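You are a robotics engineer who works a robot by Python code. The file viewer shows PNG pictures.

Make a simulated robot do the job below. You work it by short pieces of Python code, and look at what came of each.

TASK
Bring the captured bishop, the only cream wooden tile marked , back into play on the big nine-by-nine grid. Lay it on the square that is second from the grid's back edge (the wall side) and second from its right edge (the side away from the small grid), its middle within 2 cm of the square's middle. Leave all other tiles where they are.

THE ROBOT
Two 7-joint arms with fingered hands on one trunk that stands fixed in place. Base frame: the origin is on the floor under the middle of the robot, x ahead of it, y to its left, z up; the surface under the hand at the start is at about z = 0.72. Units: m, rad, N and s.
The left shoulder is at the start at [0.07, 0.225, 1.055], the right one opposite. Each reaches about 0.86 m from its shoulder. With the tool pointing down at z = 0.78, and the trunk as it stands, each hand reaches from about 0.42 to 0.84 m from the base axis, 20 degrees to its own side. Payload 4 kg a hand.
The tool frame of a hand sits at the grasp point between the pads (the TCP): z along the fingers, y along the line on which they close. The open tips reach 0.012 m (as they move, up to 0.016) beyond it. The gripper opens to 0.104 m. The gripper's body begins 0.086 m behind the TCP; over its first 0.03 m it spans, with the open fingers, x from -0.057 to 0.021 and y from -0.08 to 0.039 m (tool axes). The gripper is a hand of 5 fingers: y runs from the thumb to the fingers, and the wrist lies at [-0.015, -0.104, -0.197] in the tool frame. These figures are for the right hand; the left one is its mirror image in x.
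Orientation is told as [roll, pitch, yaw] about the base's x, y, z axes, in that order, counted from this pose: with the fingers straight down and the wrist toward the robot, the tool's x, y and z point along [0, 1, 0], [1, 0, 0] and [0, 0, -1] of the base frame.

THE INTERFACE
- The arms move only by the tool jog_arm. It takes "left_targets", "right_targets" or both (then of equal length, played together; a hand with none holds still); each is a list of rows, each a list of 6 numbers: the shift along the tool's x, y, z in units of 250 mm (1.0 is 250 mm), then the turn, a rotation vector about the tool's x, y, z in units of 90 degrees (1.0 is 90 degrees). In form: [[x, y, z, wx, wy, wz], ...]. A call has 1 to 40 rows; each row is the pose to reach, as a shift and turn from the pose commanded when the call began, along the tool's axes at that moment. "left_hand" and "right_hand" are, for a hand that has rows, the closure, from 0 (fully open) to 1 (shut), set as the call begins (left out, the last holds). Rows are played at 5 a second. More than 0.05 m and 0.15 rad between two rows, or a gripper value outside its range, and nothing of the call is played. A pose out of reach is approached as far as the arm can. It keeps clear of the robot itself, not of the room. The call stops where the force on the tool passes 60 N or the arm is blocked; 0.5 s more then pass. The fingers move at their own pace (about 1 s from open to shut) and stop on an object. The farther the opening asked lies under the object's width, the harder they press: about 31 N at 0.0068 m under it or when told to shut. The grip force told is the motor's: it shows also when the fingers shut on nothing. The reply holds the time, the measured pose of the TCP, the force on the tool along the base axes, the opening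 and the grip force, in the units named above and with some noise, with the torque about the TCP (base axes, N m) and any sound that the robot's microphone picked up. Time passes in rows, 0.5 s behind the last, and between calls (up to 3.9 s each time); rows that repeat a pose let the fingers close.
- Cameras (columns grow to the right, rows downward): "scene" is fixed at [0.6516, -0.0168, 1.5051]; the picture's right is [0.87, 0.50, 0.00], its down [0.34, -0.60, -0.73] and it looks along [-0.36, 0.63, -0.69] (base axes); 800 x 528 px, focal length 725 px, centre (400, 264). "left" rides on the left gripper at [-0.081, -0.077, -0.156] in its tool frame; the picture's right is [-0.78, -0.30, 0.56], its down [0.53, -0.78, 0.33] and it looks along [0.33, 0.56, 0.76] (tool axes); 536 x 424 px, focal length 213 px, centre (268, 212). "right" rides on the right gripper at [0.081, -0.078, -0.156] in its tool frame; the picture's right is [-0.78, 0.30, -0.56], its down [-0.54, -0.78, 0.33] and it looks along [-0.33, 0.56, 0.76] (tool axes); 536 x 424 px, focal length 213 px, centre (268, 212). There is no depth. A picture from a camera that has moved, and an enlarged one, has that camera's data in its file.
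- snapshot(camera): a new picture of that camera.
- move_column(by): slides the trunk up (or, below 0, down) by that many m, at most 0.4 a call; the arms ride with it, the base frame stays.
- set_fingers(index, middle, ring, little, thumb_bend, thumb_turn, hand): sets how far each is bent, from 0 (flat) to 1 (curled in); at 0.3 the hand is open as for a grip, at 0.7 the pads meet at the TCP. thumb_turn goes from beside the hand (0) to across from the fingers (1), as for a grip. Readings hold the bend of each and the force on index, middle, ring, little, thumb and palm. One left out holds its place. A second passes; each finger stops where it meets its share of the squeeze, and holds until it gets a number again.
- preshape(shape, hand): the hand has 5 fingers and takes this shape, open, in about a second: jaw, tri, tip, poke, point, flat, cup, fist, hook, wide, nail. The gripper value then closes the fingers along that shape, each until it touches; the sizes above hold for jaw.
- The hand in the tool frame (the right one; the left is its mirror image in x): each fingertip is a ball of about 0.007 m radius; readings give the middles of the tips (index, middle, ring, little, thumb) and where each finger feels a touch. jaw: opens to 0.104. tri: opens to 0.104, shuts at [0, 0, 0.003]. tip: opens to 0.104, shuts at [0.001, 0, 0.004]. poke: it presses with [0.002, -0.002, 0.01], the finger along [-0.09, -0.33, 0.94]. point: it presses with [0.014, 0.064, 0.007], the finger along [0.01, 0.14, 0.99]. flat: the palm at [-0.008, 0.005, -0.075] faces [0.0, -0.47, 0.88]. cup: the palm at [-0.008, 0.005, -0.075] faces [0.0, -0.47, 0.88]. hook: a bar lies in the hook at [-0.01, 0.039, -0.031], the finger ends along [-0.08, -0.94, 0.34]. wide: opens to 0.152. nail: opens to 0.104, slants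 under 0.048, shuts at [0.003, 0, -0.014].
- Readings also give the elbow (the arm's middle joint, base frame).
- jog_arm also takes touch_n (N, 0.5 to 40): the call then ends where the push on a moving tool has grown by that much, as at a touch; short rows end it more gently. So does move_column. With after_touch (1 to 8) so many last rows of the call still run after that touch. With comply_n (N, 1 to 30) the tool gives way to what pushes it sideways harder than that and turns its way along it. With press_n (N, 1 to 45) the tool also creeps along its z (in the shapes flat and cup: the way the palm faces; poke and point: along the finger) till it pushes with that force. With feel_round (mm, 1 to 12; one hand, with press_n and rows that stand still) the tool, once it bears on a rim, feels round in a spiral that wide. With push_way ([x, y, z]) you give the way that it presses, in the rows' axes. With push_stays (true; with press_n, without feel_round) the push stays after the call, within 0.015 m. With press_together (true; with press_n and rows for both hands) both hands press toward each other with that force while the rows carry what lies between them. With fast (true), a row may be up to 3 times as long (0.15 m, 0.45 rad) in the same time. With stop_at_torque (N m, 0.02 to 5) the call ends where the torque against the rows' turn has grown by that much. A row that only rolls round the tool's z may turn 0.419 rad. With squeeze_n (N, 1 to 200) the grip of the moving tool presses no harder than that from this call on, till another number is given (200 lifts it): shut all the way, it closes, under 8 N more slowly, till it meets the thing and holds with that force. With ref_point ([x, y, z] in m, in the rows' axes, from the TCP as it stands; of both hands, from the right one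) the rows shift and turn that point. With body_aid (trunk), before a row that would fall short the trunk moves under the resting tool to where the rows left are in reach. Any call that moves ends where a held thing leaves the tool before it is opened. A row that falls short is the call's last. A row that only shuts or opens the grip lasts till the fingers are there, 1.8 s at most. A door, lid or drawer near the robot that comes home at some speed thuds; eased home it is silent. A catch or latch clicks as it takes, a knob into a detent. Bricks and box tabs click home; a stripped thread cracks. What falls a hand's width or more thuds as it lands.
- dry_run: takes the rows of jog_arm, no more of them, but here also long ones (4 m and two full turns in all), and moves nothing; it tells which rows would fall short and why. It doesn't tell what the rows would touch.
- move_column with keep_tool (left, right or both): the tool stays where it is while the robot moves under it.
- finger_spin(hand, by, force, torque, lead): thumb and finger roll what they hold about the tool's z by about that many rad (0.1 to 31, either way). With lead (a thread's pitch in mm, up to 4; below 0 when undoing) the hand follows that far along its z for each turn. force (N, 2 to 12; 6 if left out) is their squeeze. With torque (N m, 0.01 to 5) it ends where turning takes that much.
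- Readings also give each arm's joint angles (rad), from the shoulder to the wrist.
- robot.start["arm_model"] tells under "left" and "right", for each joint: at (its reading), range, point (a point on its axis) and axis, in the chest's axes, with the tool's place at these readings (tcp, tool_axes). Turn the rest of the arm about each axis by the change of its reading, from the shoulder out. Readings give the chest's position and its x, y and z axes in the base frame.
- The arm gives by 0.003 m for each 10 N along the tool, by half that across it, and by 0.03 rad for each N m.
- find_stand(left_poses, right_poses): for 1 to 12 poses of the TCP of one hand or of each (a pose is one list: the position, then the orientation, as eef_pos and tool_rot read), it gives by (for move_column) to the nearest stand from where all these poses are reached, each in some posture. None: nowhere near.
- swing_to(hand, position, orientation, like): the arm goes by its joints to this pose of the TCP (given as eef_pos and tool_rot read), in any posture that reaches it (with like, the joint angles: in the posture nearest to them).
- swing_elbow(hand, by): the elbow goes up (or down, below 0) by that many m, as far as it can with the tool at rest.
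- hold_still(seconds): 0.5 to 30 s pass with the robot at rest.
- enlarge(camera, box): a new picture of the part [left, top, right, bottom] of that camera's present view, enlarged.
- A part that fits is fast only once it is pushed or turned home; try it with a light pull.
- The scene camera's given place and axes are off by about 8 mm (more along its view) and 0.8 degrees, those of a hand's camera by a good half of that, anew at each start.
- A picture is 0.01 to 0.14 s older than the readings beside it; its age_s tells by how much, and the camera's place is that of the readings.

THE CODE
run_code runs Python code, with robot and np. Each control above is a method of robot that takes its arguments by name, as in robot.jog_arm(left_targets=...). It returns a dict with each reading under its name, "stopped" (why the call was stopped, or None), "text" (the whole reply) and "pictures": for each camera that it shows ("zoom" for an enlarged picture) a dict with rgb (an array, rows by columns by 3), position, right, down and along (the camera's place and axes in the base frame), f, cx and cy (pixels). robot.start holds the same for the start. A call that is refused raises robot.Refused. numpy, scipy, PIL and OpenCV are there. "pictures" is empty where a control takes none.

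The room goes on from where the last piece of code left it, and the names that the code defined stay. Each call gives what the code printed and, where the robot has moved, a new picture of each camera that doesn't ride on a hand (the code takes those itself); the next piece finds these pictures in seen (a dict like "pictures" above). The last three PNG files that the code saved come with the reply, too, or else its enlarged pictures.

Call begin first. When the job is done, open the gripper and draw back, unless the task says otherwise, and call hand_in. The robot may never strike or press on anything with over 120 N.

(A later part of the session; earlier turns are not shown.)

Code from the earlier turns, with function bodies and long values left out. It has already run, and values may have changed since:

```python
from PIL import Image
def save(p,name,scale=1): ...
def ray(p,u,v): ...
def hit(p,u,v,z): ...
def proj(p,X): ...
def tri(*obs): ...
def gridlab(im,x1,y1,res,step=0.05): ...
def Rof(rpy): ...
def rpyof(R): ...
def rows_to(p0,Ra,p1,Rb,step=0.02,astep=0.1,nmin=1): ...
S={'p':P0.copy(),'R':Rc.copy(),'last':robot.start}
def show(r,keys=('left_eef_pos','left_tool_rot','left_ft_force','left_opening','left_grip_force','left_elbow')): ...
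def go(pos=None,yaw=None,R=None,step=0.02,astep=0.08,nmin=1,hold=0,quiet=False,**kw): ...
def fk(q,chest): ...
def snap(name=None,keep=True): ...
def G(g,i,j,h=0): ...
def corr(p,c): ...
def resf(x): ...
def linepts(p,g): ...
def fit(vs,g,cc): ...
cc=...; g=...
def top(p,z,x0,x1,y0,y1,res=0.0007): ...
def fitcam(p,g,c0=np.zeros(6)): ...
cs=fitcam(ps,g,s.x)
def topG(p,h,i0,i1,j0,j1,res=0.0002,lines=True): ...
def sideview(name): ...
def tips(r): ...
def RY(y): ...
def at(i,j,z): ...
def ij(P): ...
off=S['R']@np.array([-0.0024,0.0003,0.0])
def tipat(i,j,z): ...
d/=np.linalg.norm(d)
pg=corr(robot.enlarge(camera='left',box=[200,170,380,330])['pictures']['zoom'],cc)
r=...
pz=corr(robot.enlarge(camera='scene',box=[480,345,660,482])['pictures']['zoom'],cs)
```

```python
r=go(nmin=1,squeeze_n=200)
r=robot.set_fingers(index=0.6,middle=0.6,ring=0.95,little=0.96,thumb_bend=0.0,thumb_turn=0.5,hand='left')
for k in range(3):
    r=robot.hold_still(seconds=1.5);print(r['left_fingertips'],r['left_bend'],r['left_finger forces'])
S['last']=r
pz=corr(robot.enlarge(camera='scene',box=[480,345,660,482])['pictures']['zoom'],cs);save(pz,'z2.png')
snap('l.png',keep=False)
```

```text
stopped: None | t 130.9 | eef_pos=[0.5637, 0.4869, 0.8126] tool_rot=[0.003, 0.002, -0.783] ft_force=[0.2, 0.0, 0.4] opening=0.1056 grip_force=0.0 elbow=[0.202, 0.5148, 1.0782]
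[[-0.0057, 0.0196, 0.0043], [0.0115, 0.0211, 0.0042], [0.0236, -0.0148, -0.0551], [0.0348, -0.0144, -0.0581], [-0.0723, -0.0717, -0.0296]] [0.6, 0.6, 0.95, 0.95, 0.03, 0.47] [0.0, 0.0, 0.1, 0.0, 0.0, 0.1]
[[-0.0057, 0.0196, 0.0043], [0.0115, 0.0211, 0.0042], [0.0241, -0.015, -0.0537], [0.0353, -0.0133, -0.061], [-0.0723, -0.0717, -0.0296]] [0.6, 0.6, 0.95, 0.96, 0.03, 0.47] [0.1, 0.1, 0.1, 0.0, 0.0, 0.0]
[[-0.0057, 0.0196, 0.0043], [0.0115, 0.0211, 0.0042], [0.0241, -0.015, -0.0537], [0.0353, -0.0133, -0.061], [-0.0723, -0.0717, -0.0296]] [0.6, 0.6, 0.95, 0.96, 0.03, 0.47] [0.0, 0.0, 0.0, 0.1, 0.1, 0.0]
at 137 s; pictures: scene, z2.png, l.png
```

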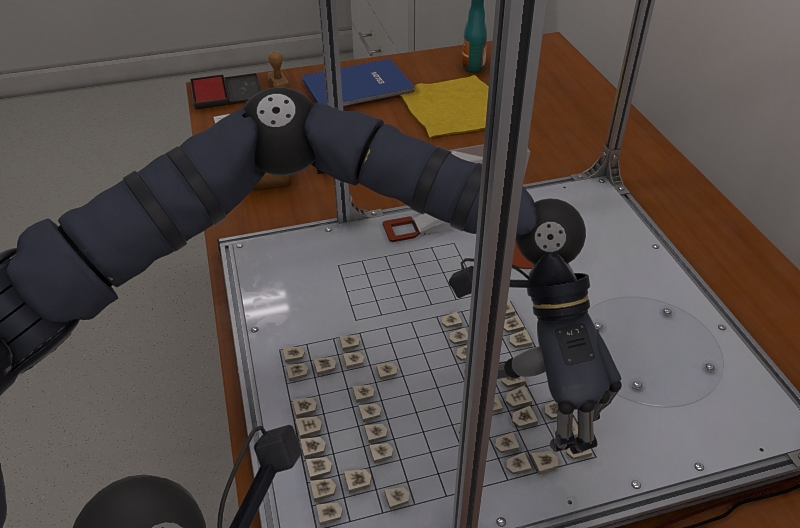

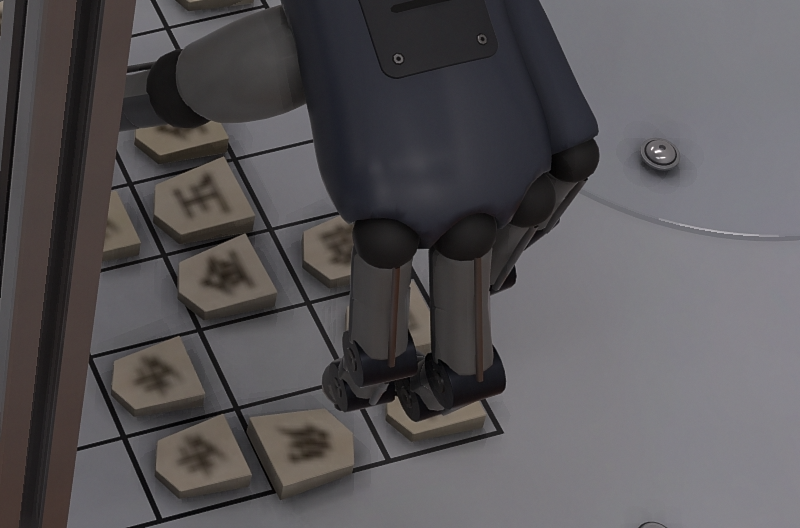

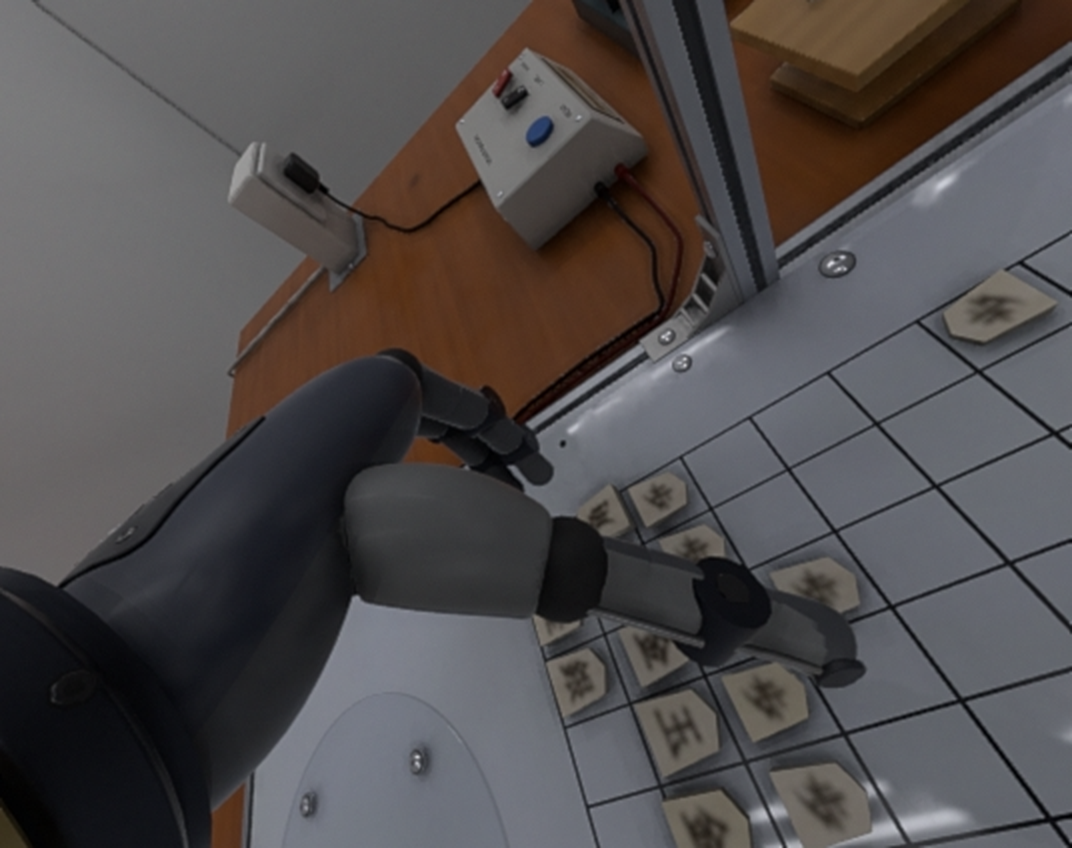

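```python
Rp=Rof([0,0,np.radians(-35.5)])
off=Rp@np.array([0.0029,0.02035,0.])
def tipat(i,j,z): return at(i,j,z)-off
r=go(tipat(1.65,9.5,0.79),R=Rp,step=0.008)
r=go(tipat(1.65,9.5,0.773),step=0.004,hold=2);print(ij(tips(r)[:2]),tips(r)[:2])
r=go(tipat(1.65,9.5,0.7615),step=0.001,touch_n=2,quiet=True);show(r);print(ij(tips(r)[:2]),tips(r)[:2],r['left_finger forces'])
pg=corr(robot.enlarge(camera='left',box=[200,170,380,330])['pictures']['zoom'],cc);save(pg,'z1.png',1.5)
pz=corr(robot.enlarge(camera='scene',box=[485,400,625,507])['pictures']['zoom'],cs);save(pz,'z2.png')
```

```text
stopped: None | t 138.0 | eef_pos=[0.5635, 0.4728, 0.7902] tool_rot=[-0.001, 0.004, -0.622] ft_force=[1.2, -0.2, -1.0] opening=0.1035 grip_force=0.1 elbow=[0.1925, 0.518, 1.0764]
stopped: None | t 139.5 | eef_pos=[0.5628, 0.4731, 0.773] tool_rot=[-0.001, 0.004, -0.622] ft_force=[-0.1, 0.0, 1.5] opening=0.1035 grip_force=0.1 elbow=[0.1951, 0.5201, 1.0709]
[[1.8919 9.4866]
 [1.4313 9.4435]] [[0.5754 0.4571 0.7686]
 [0.5866 0.4702 0.7687]]
stopped: None | t 142.4 | eef_pos=[0.5631, 0.4722, 0.7624] tool_rot=[-0.001, 0.004, -0.622] ft_force=[0.1, 0.9, -0.3] opening=0.1035 grip_force=0.1 elbow=[0.1986, 0.52, 1.0676]
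[[1.9033 9.5149]
 [1.4426 9.4718]] [[0.5757 0.4562 0.758 ]
 [0.5869 0.4693 0.7581]] [0.0, 0.0, 0.1, 0.0, 0.1, 0.0]
at 142 s; pictures: scene, z1.png, z2.png
```

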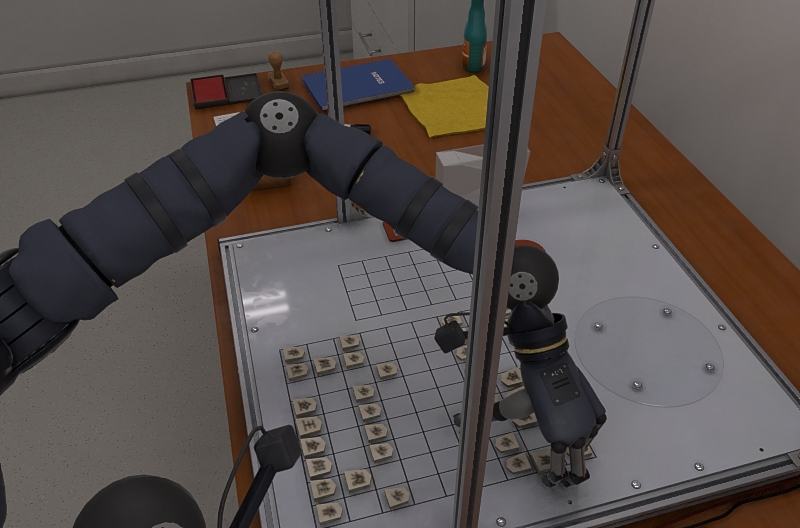

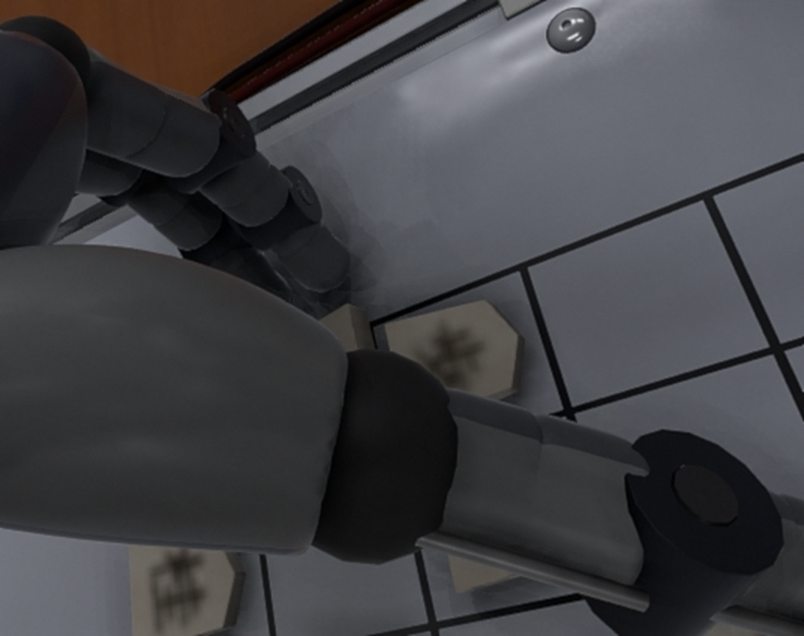

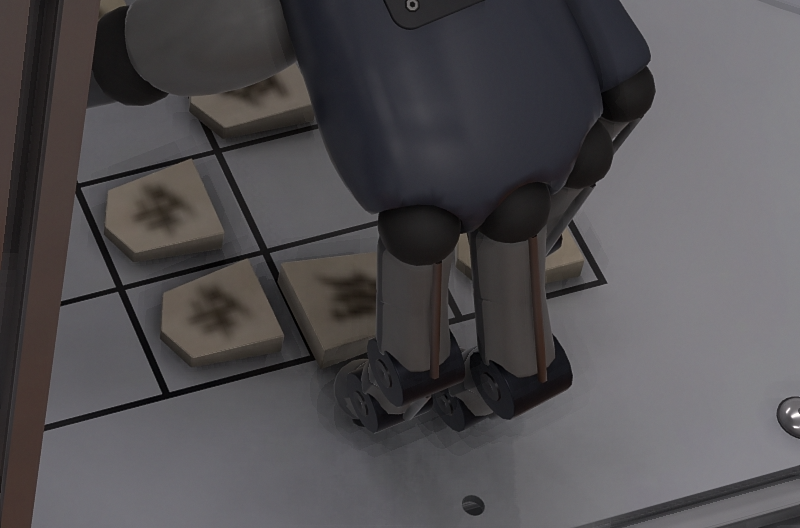

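```python
r=go(tipat(1.625,9.35,0.7618),step=0.0015,quiet=True)
r=go(tipat(1.59,8.95,0.7618),step=0.0015,hold=1);print(ij(tips(r)[:2]),tips(r)[:2],r['left_finger forces'])
pg=corr(robot.enlarge(camera='left',box=[200,170,380,330])['pictures']['zoom'],cc);save(pg,'z1.png',1.5)
pz=corr(robot.enlarge(camera='scene',box=[485,400,625,507])['pictures']['zoom'],cs);save(pz,'z2.png')
Image.fromarray(topG(pz,0.007,-0.2,3.2,6,10.3)).save('t.png')
```

```text
stopped: None | t 145.6 | eef_pos=[0.554, 0.4854, 0.7622] tool_rot=[-0.001, 0.004, -0.622] ft_force=[-0.1, -0.1, 0.9] opening=0.1036 grip_force=0.2 elbow=[0.1861, 0.5231, 1.0618]
[[1.825  8.9885]
 [1.3644 8.9455]] [[0.5666 0.4694 0.7578]
 [0.5778 0.4825 0.7579]] [0.1, 0.1, 0.1, 0.0, 0.0, 0.0]
at 146 s; pictures: scene, z1.png, z2.png, t.png
```

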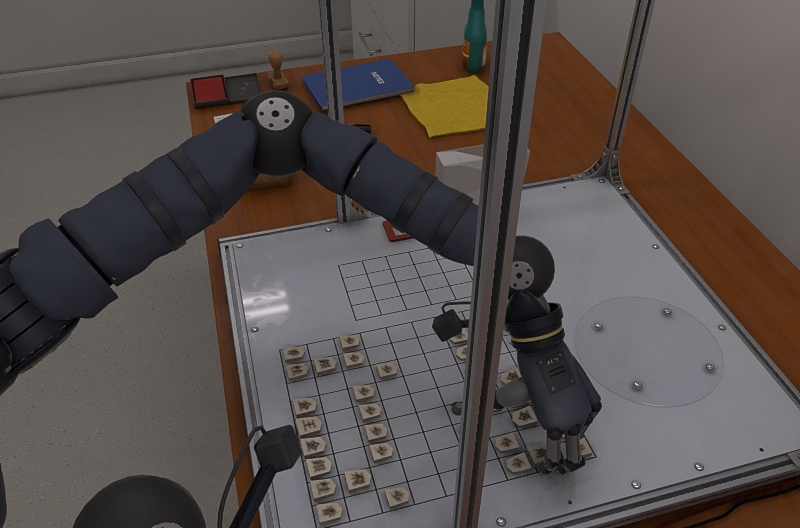

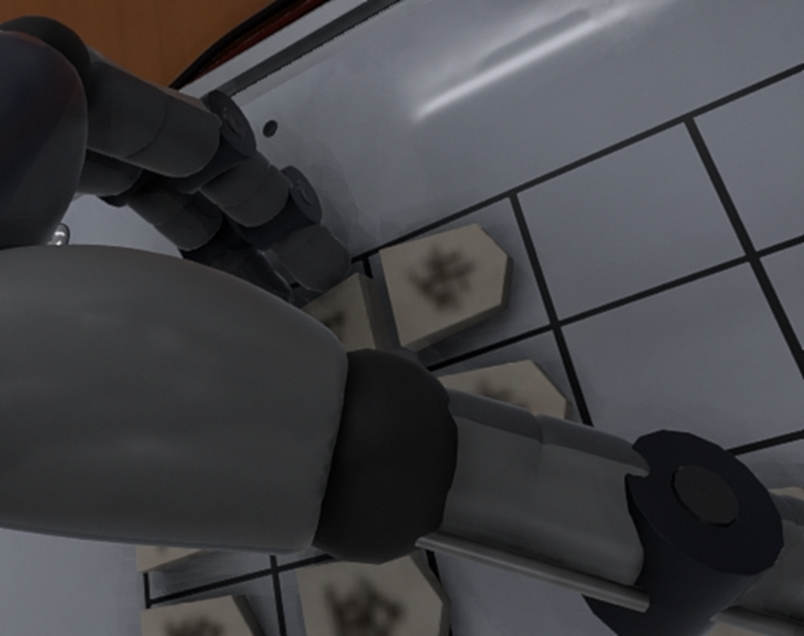

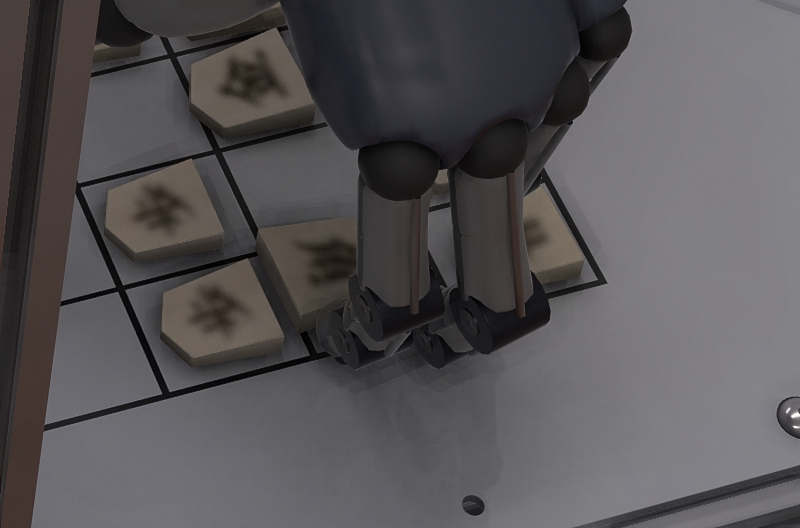

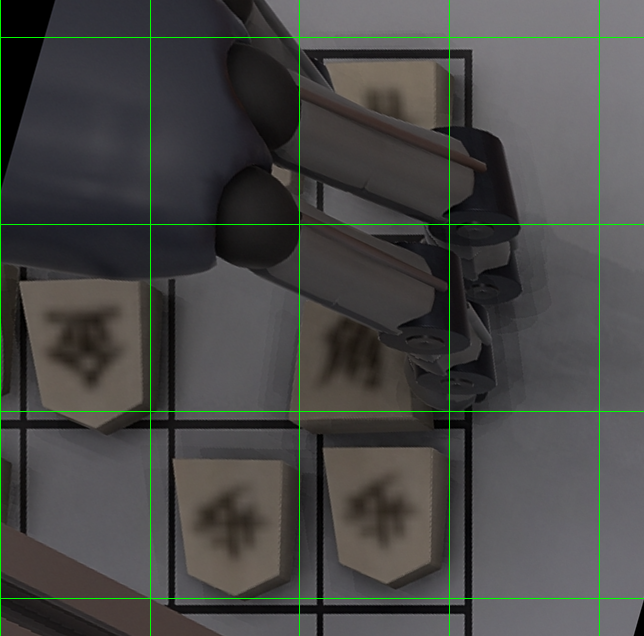

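```python
def push(i,j,yaw,z=0.7618,**k):
    R=Rof([0,0,np.radians(yaw)]);r=go(at(i,j,z)-R@np.array([0.0029,0.02035,0.]),R=R,step=0.0012,astep=0.02,quiet=True,**k)
    print(r['stopped'],ij(tips(r)[:2]).round(3).tolist(),tips(r)[:2,2],r['left_finger forces'][:2],r['left_ft_force']);return r
push(1.59,9.04,-35.5)
push(1.66,9.04,-40)
push(1.66,8.93,-41)
push(1.62,8.62,-44,hold=1)
def look():
    global pg,pz
    pg=corr(robot.enlarge(camera='left',box=[200,170,380,330])['pictures']['zoom'],cc);save(pg,'z1.png',1.5)
    pz=corr(robot.enlarge(camera='scene',box=[485,390,625,497])['pictures']['zoom'],cs);save(pz,'z2.png')
    Image.fromarray(topG(pz,0.007,-0.2,3.2,6,10.3)).save('t.png')
look()
```

```text
None [[1.838, 9.029], [1.378, 8.986]] [0.759  0.7591] [0.1, 0.0] [-0.4, 0.0, 0.1]
None [[1.935, 9.03], [1.473, 9.03]] [0.7578 0.7579] [0.0, 0.0] [-1.0, -0.3, -0.3]
None [[1.881, 8.904], [1.419, 8.915]] [0.7581 0.7582] [0.2, 0.0] [0.5, 0.4, 1.2]
None [[1.838, 8.627], [1.378, 8.669]] [0.759  0.7591] [0.1, 0.0] [0.3, 0.0, 0.9]
at 151 s; pictures: scene, z1.png, z2.png, t.png
```

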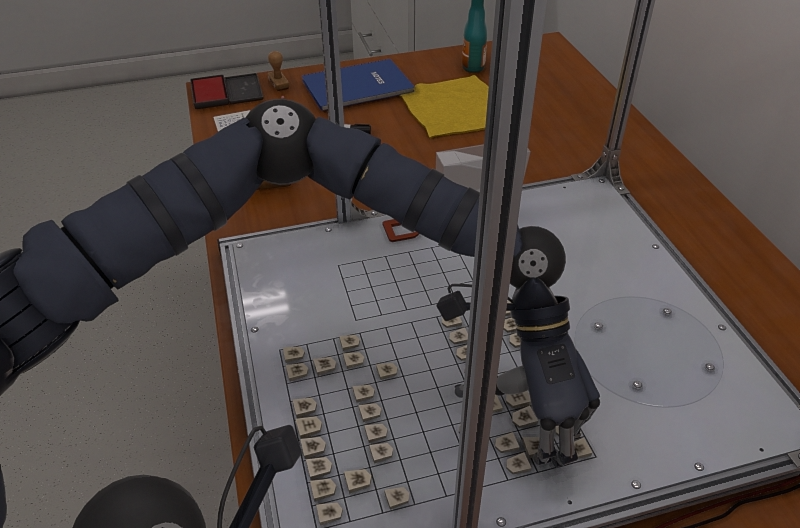

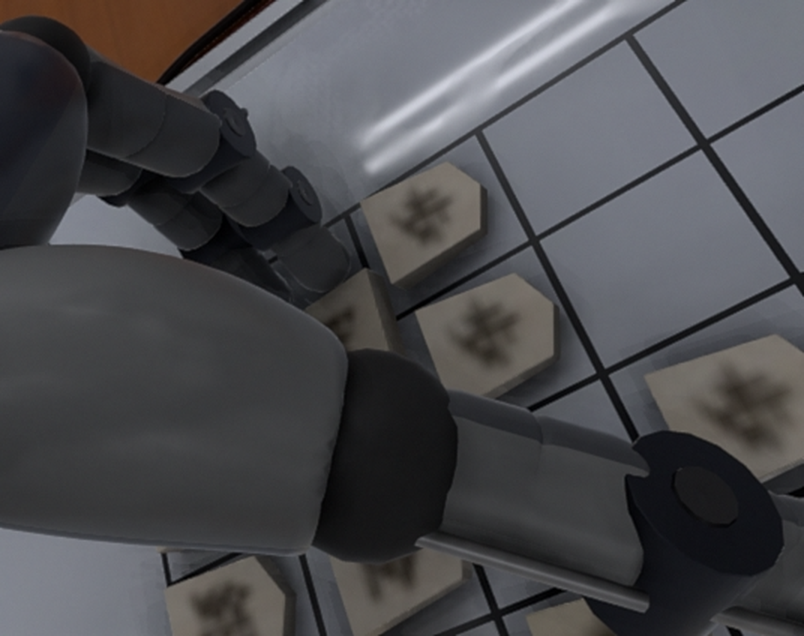

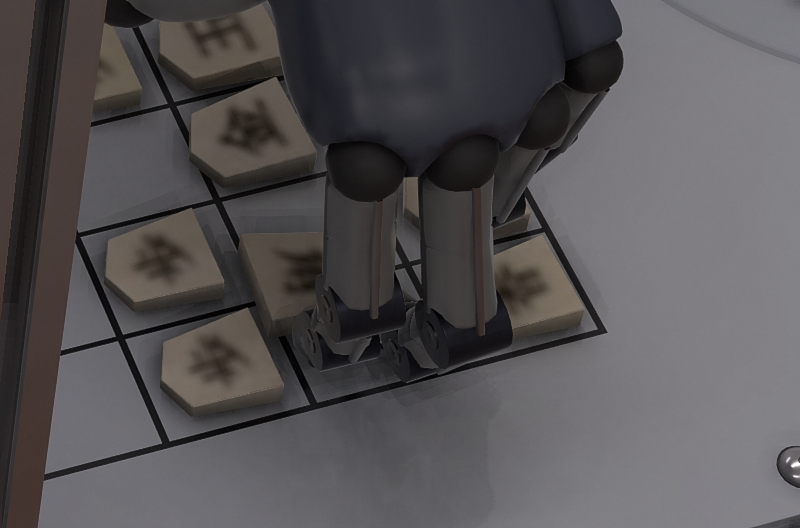

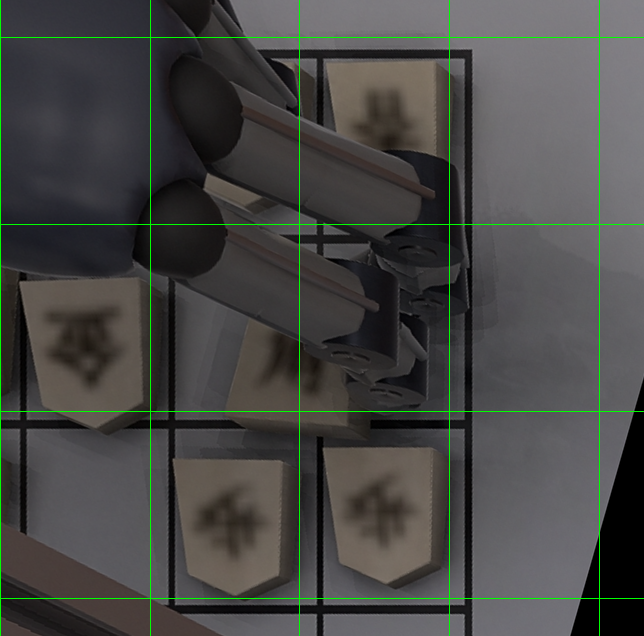

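```python
push(1.64,8.33,-44,hold=1)
look()
```

```text
None [[1.921, 8.296], [1.46, 8.339]] [0.7591 0.7592] [0.0, 0.0] [0.1, -0.2, -0.5]
at 153 s; pictures: scene, z1.png, z2.png, t.png
```

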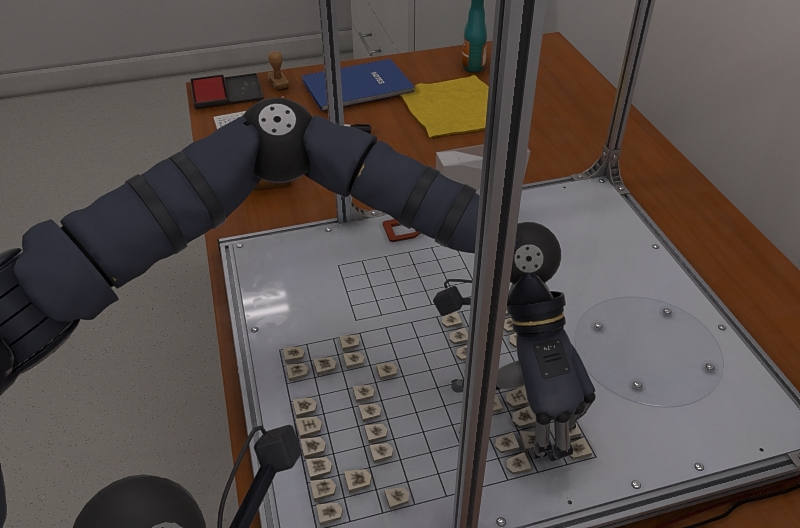

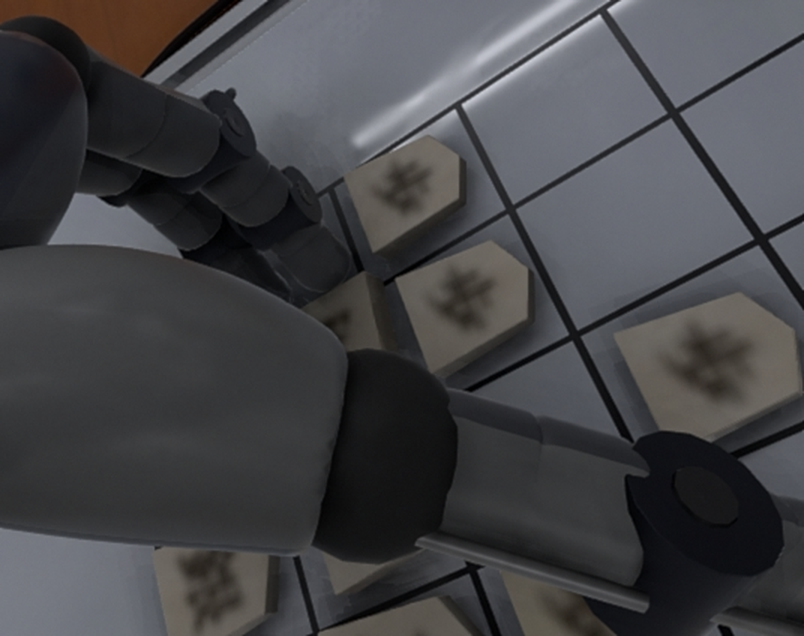

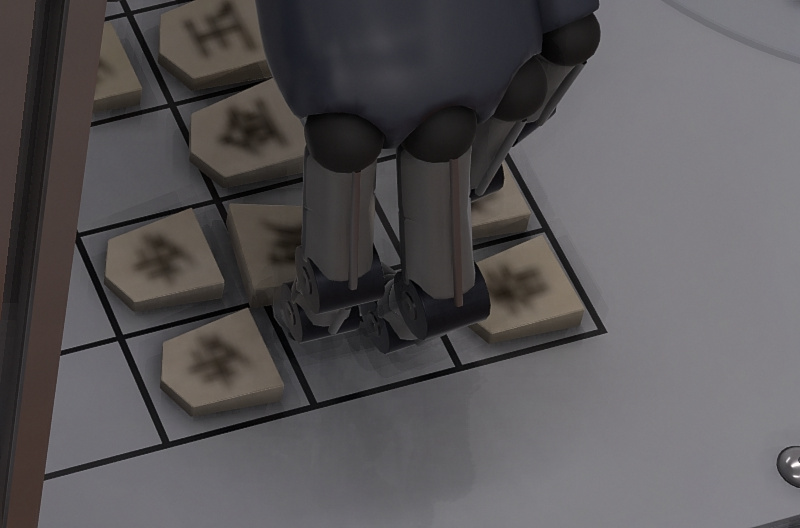

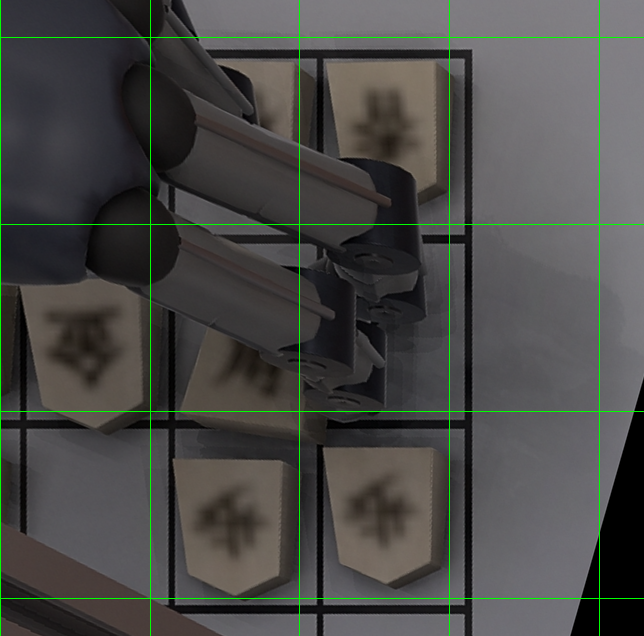

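```python
push(1.63,8.26,-38)
push(1.62,8.17,-34,hold=1)
push(1.60,8.40,-34)
r=go(S['p']+[0,0,0.05],step=0.005)
r=go(S['p']+[0.03,0.05,0.03],step=0.01)
look()
```

```text
None [[1.882, 8.272], [1.42, 8.254]] [0.7576 0.7577] [0.0, 0.0] [0.5, 0.1, 0.0]
None [[1.86, 8.179], [1.401, 8.118]] [0.7578 0.7579] [0.0, 0.0] [0.2, -1.2, 0.2]
None [[1.849, 8.396], [1.39, 8.336]] [0.7583 0.7584] [0.0, 0.0] [0.7, 0.3, 0.1]
stopped: None | t 159.7 | eef_pos=[0.5423, 0.496, 0.8123] tool_rot=[0.001, 0.002, -0.592] ft_force=[-0.1, 0.1, -0.5] opening=0.104 grip_force=0.1 elbow=[0.161, 0.529, 1.0753]
stopped: None | t 161.6 | eef_pos=[0.5702, 0.5468, 0.843] tool_rot=[0.0, 0.0, -0.592] ft_force=[0.0, 0.5, -0.4] opening=0.104 grip_force=0.0 elbow=[0.2025, 0.513, 1.0794]
at 162 s; pictures: scene, z1.png, z2.png, t.png
```

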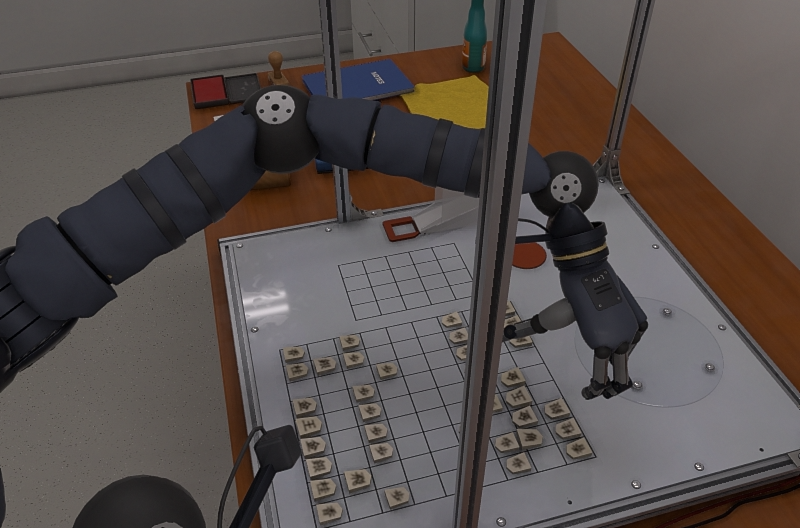

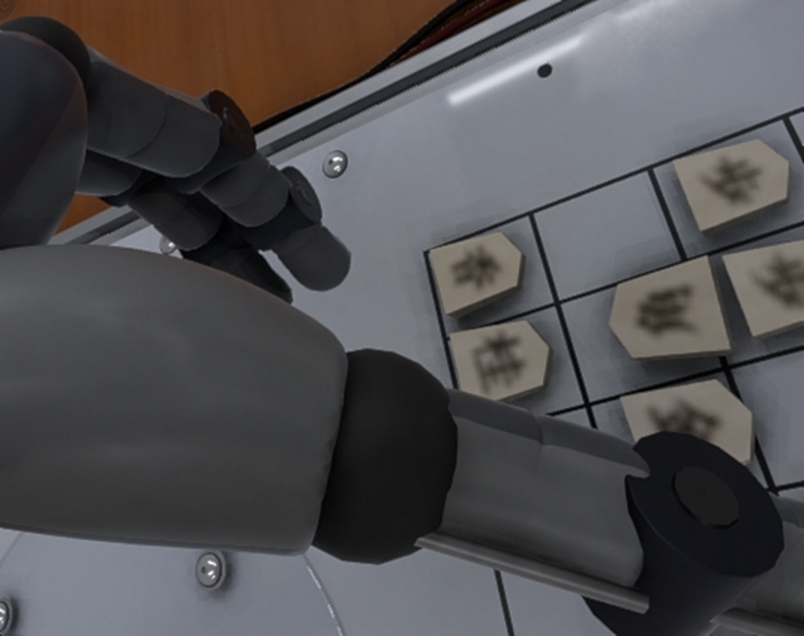

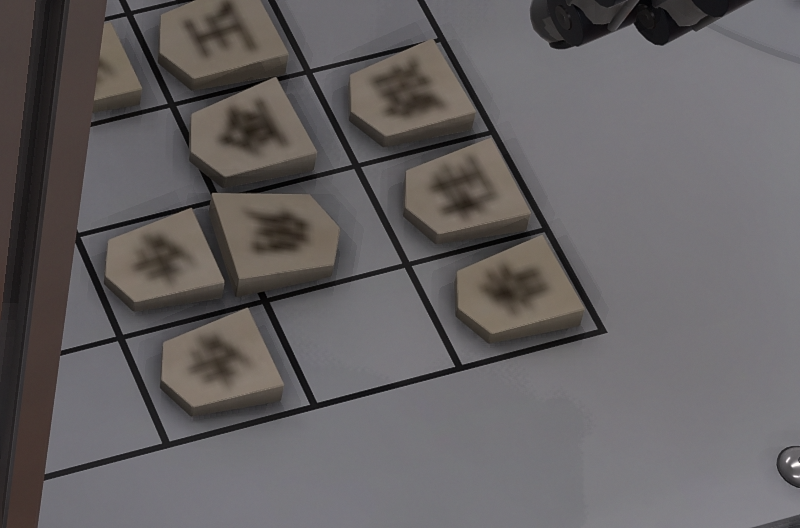

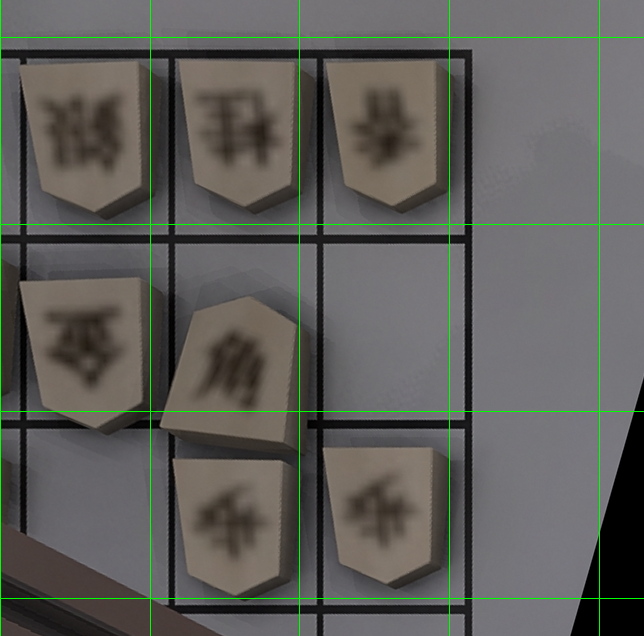

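```python
r=robot.preshape(shape='poke',hand='left');r=robot.hold_still(seconds=1.0);print(r['left_fingertips'])
Rp=Rof([0,0,np.radians(-40)])
ft=np.array(r['left_fingertips'][0]);off=Rp@np.array([ft[0],ft[1],0.])
r=go(tipat(1.88,7.54,0.80),R=Rp,step=0.012)
r=go(tipat(1.88,7.54,0.774),step=0.004,hold=2);print(ij(tips(r)[0]),tips(r)[0])
e=at(1.88,7.54,0)-tips(r)[0];e[2]=0
r=go(S['p']+e+[0,0,-0.0075],step=0.001,touch_n=1.5,quiet=True);show(r);print(ij(tips(r)[0]),tips(r)[0],r['left_finger forces'],r.get('left_touch'))
look()
```

```text
[[-0.0032, -0.0001, 0.0031], [0.009, -0.0044, -0.0469], [0.0249, -0.0067, -0.0546], [0.0379, -0.0088, -0.0619], [-0.0061, -0.0037, -0.0404]]
stopped: None | t 165.8 | eef_pos=[0.537, 0.5008, 0.8014] tool_rot=[0.005, 0.001, -0.697] ft_force=[0.3, -0.8, 0.7] opening=0.0 grip_force=0.0 elbow=[0.1665, 0.5288, 1.0697]
stopped: None | t 167.7 | eef_pos=[0.5365, 0.502, 0.7752] tool_rot=[0.003, 0.001, -0.697] ft_force=[-0.3, -0.2, -0.3] opening=0.0 grip_force=0.0 elbow=[0.1725, 0.5316, 1.0577]
[1.8312 7.4631] [0.5341 0.5014 0.7726]
NOTE time: 170.4
left_eef_pos: [0.5357, 0.4978, 0.7666]
left_tool_rot: [0.003, 0.001, -0.697]
left_ft_force: [0.3, 0.4, 1.3]
left_moment: [0.02, 0.0, -0.02]
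left_opening: 0.0
left_grip_force: 0.1
left_shape: poke
left_bend: [0.71, 0.93, 0.95, 0.96, 1.0, 1.0]
left_finger forces: [1.6, 0.1, 0.0, 0.0, 0.0, 
stopped: stopped in row 9 (left hand): the force on the tool changed by as much as was asked; the commanded pose now lies on the row's line, as far along as the tool got | t 170.4 | eef_pos=[0.5357, 0.4978, 0.7666] tool_rot=[0.003, 0.001, -0.697] ft_force=[0.3, 0.4, 1.3] opening=0.0 grip_force=0.1 elbow=[0.1701, 0.5332, 1.0577]
[1.9438 7.5586] [0.5331 0.4964 0.765 ] [1.6, 0.1, 0.0, 0.0, 0.0, 0.0] [[-0.0047, 0.0036, 0.0104], None, None, None, None]
at 170 s; pictures: scene, z1.png, z2.png, t.png
```

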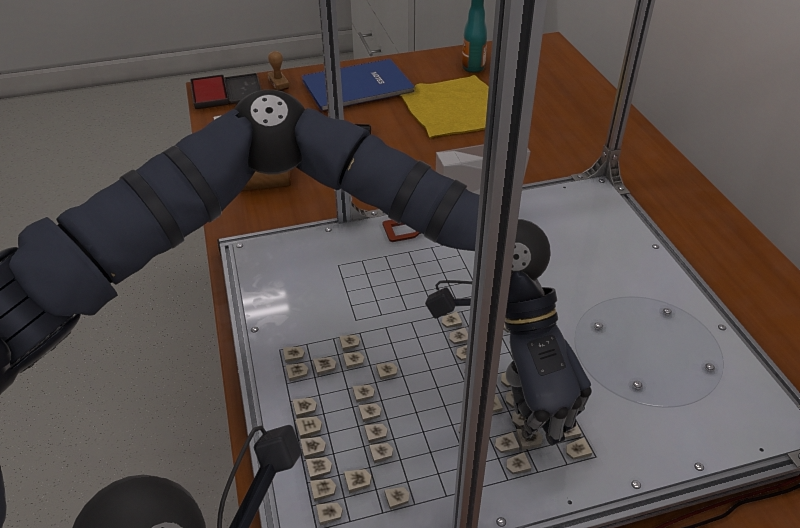

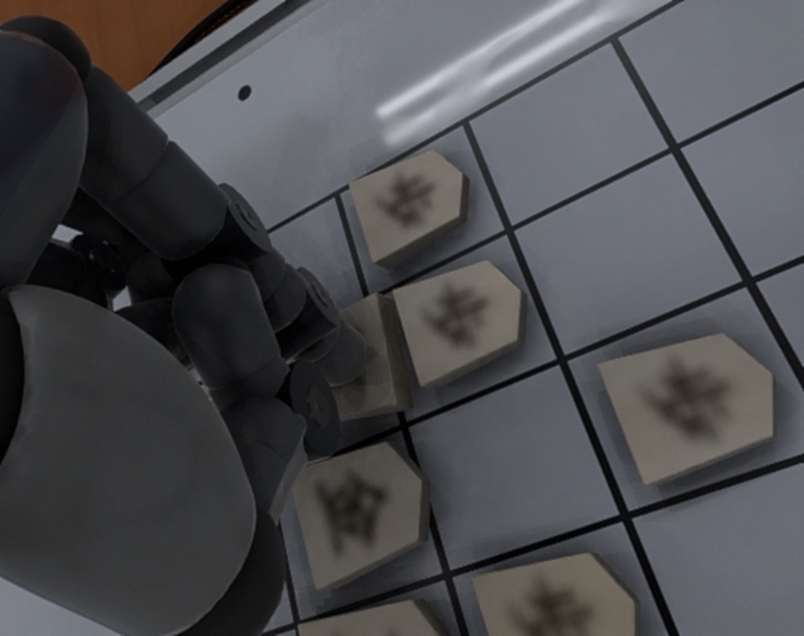

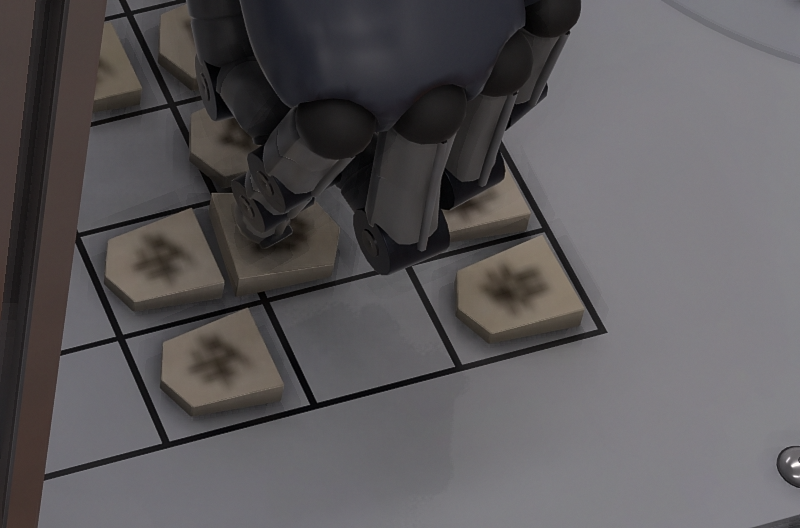

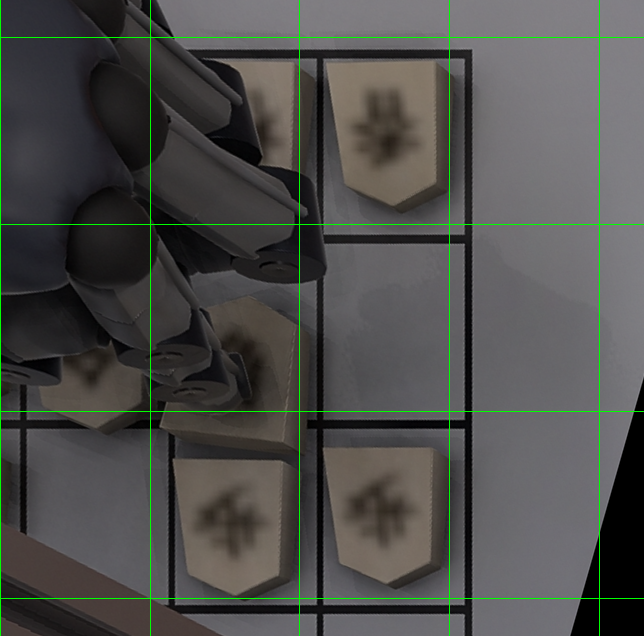

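```python
r=go(S['p']+[0,0,0.04],step=0.005)
r=robot.set_fingers(index=0.3,hand='left');r=robot.hold_still(seconds=1.5);print(r['left_fingertips'],r['left_bend'])
ft=np.array(r['left_fingertips'][0]);off=Rp@ft
r=go(tipat(1.88,7.54,0.80),R=Rp,step=0.01)
r=go(tipat(1.88,7.54,0.771),step=0.004,hold=2);print(ij(tips(r)[0]),tips(r)[0],tips(r)[:,2])
r=go(tipat(1.88,7.54,0.763),step=0.001,touch_n=1.5,quiet=True);show(r);print(ij(tips(r)[0]),tips(r)[0],r['left_finger forces'],r.get('left_touch'),r['left_fingertips'][0])
look()
```

```text
stopped: None | t 172.7 | eef_pos=[0.536, 0.4981, 0.8063] tool_rot=[0.003, 0.002, -0.697] ft_force=[-0.2, -0.3, -0.1] opening=0.0 grip_force=0.0 elbow=[0.1659, 0.5304, 1.065]
[[-0.0069, 0.0548, 0.0043], [0.009, -0.0044, -0.0469], [0.0249, -0.0067, -0.0546], [0.0372, -0.0089, -0.0622], [-0.0061, -0.0037, -0.0404]] [0.32, 0.93, 0.95, 0.96, 1.0, 1.0]
stopped: None | t 177.3 | eef_pos=[0.4969, 0.5393, 0.805] tool_rot=[0.003, 0.001, -0.697] ft_force=[-0.7, -1.4, 0.2] opening=0.0585 grip_force=0.0 elbow=[0.1255, 0.5464, 1.0415]
stopped: None | t 179.3 | eef_pos=[0.4976, 0.5407, 0.7772] tool_rot=[0.003, 0.001, -0.697] ft_force=[0.7, -0.5, 0.1] opening=0.059 grip_force=0.1 elbow=[0.1336, 0.5463, 1.0382]
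[1.8272 7.5978] [0.537  0.4987 0.7747] [0.7747 0.8241 0.8319 0.8395 0.8176]
stopped: None | t 181.3 | eef_pos=[0.4976, 0.5387, 0.769] tool_rot=[0.003, 0.001, -0.697] ft_force=[0.7, -0.4, -0.4] opening=0.0593 grip_force=0.0 elbow=[0.1307, 0.5452, 1.0351]
[1.8651 7.6449] [0.537  0.4967 0.7665] [0.0, 0.1, 0.0, 0.0, 0.0, 0.0] None [-0.0069, 0.0572, 0.0024]
at 181 s; pictures: scene, z1.png, z2.png, t.png
```

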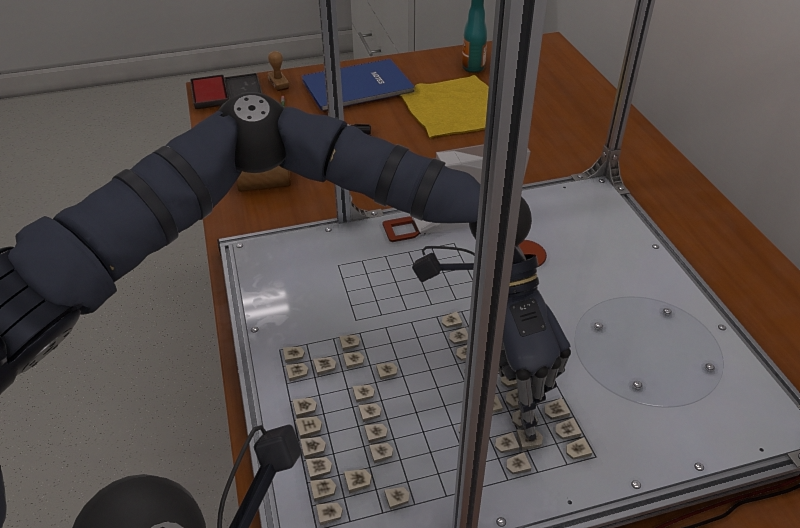

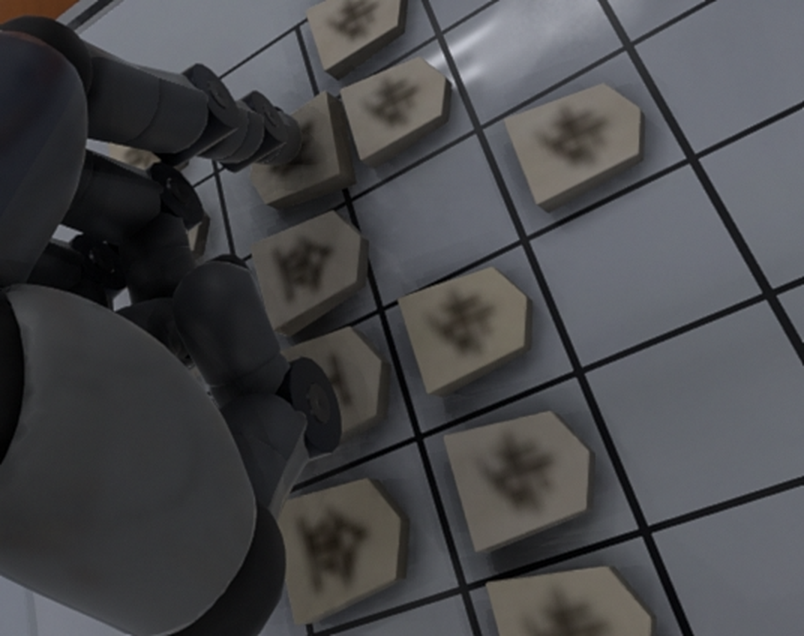

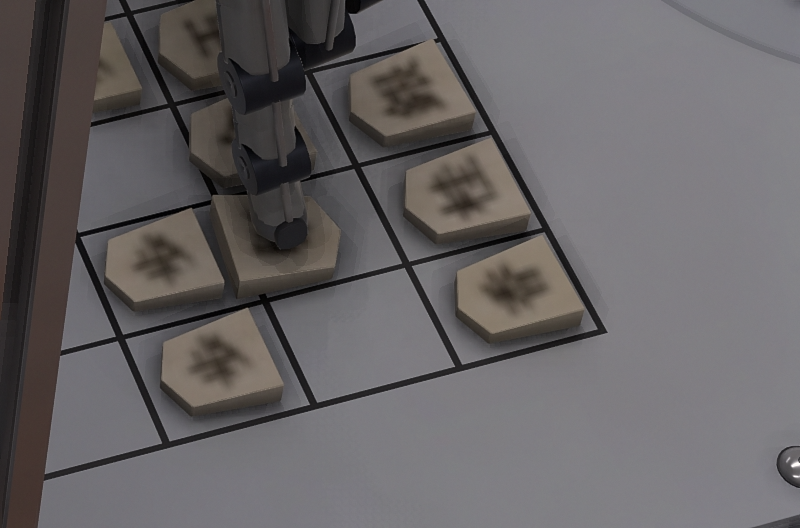

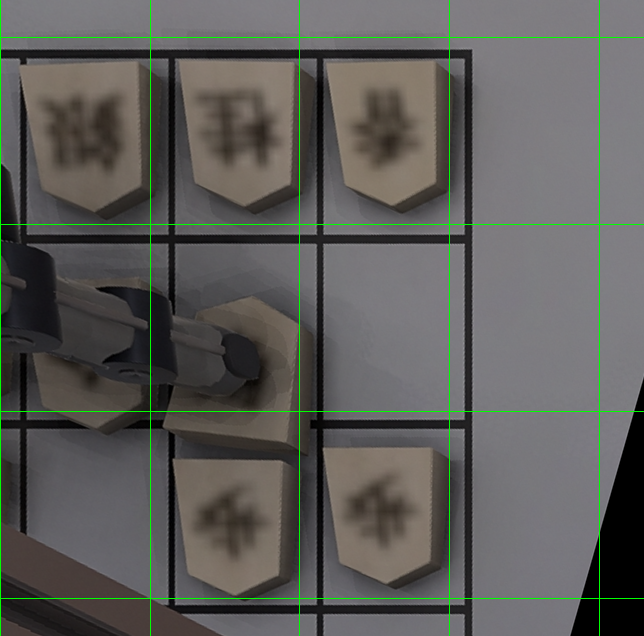

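```python
S['p']=np.array(r['left_eef_pos'])
r=go(nmin=8,press_n=2,push_way=[0,0,1],quiet=True);print(ij(tips(r)[0]),tips(r)[0],r['left_finger forces'],r.get('left_touch'),r['left_fingertips'][0])
db=G(g,0,0)-G(g,1,0);db/=np.linalg.norm(db)
r=go(S['p']+db*0.008,step=0.001,press_n=2,push_way=[0,0,1],quiet=True);show(r);print(ij(tips(r)[0]),tips(r)[0],r['left_finger forces'],r.get('left_touch'))
look()
```

```text
NOTE time: 183.4
left_eef_pos: [0.4982, 0.5392, 0.7637]
left_tool_rot: [0.003, 0.001, -0.697]
left_ft_force: [0.8, 0.8, 0.3]
left_mean force: [0.16, 0.01, 0.63]
left_moment: [-0.01, -0.02, -0.02]
left_opening: 0.0624
left_grip_force: 0.1
left_shape: fingers
left_bend: [0.27, 0.93, 0.95, 0.96, 1.0, 1.0]
l
[1.8005 7.8136] [0.5423 0.4948 0.7623] [0.6, 0.0, 0.0, 0.1, 0.0, 0.0] [[-0.0063, 0.0625, 0.0068], None, None, None, None] [-0.0057, 0.0623, 0.0013]
NOTE time: 185.5
left_eef_pos: [0.5035, 0.545, 0.7644]
left_tool_rot: [0.003, 0.001, -0.697]
left_ft_force: [0.8, 0.8, 0.5]
left_moment: [-0.02, -0.02, 0.01]
left_opening: 0.0611
left_grip_force: 0.1
left_shape: fingers
left_bend: [0.29, 0.93, 0.95, 0.96, 1.0, 1.0]
left_finger forces: [0.4, 0.0, 0.0, 0.0
stopped: None | t 185.5 | eef_pos=[0.5035, 0.545, 0.7644] tool_rot=[0.003, 0.001, -0.697] ft_force=[0.8, 0.8, 0.5] opening=0.0611 grip_force=0.1 elbow=[0.1436, 0.5406, 1.0392]
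[1.5975 7.7392] [0.5461 0.5018 0.7619] [0.4, 0.0, 0.0, 0.0, 0.1, 0.0] [[-0.006, 0.0604, 0.0083], None, None, None, None]
at 186 s; pictures: scene, z1.png, z2.png, t.png
```

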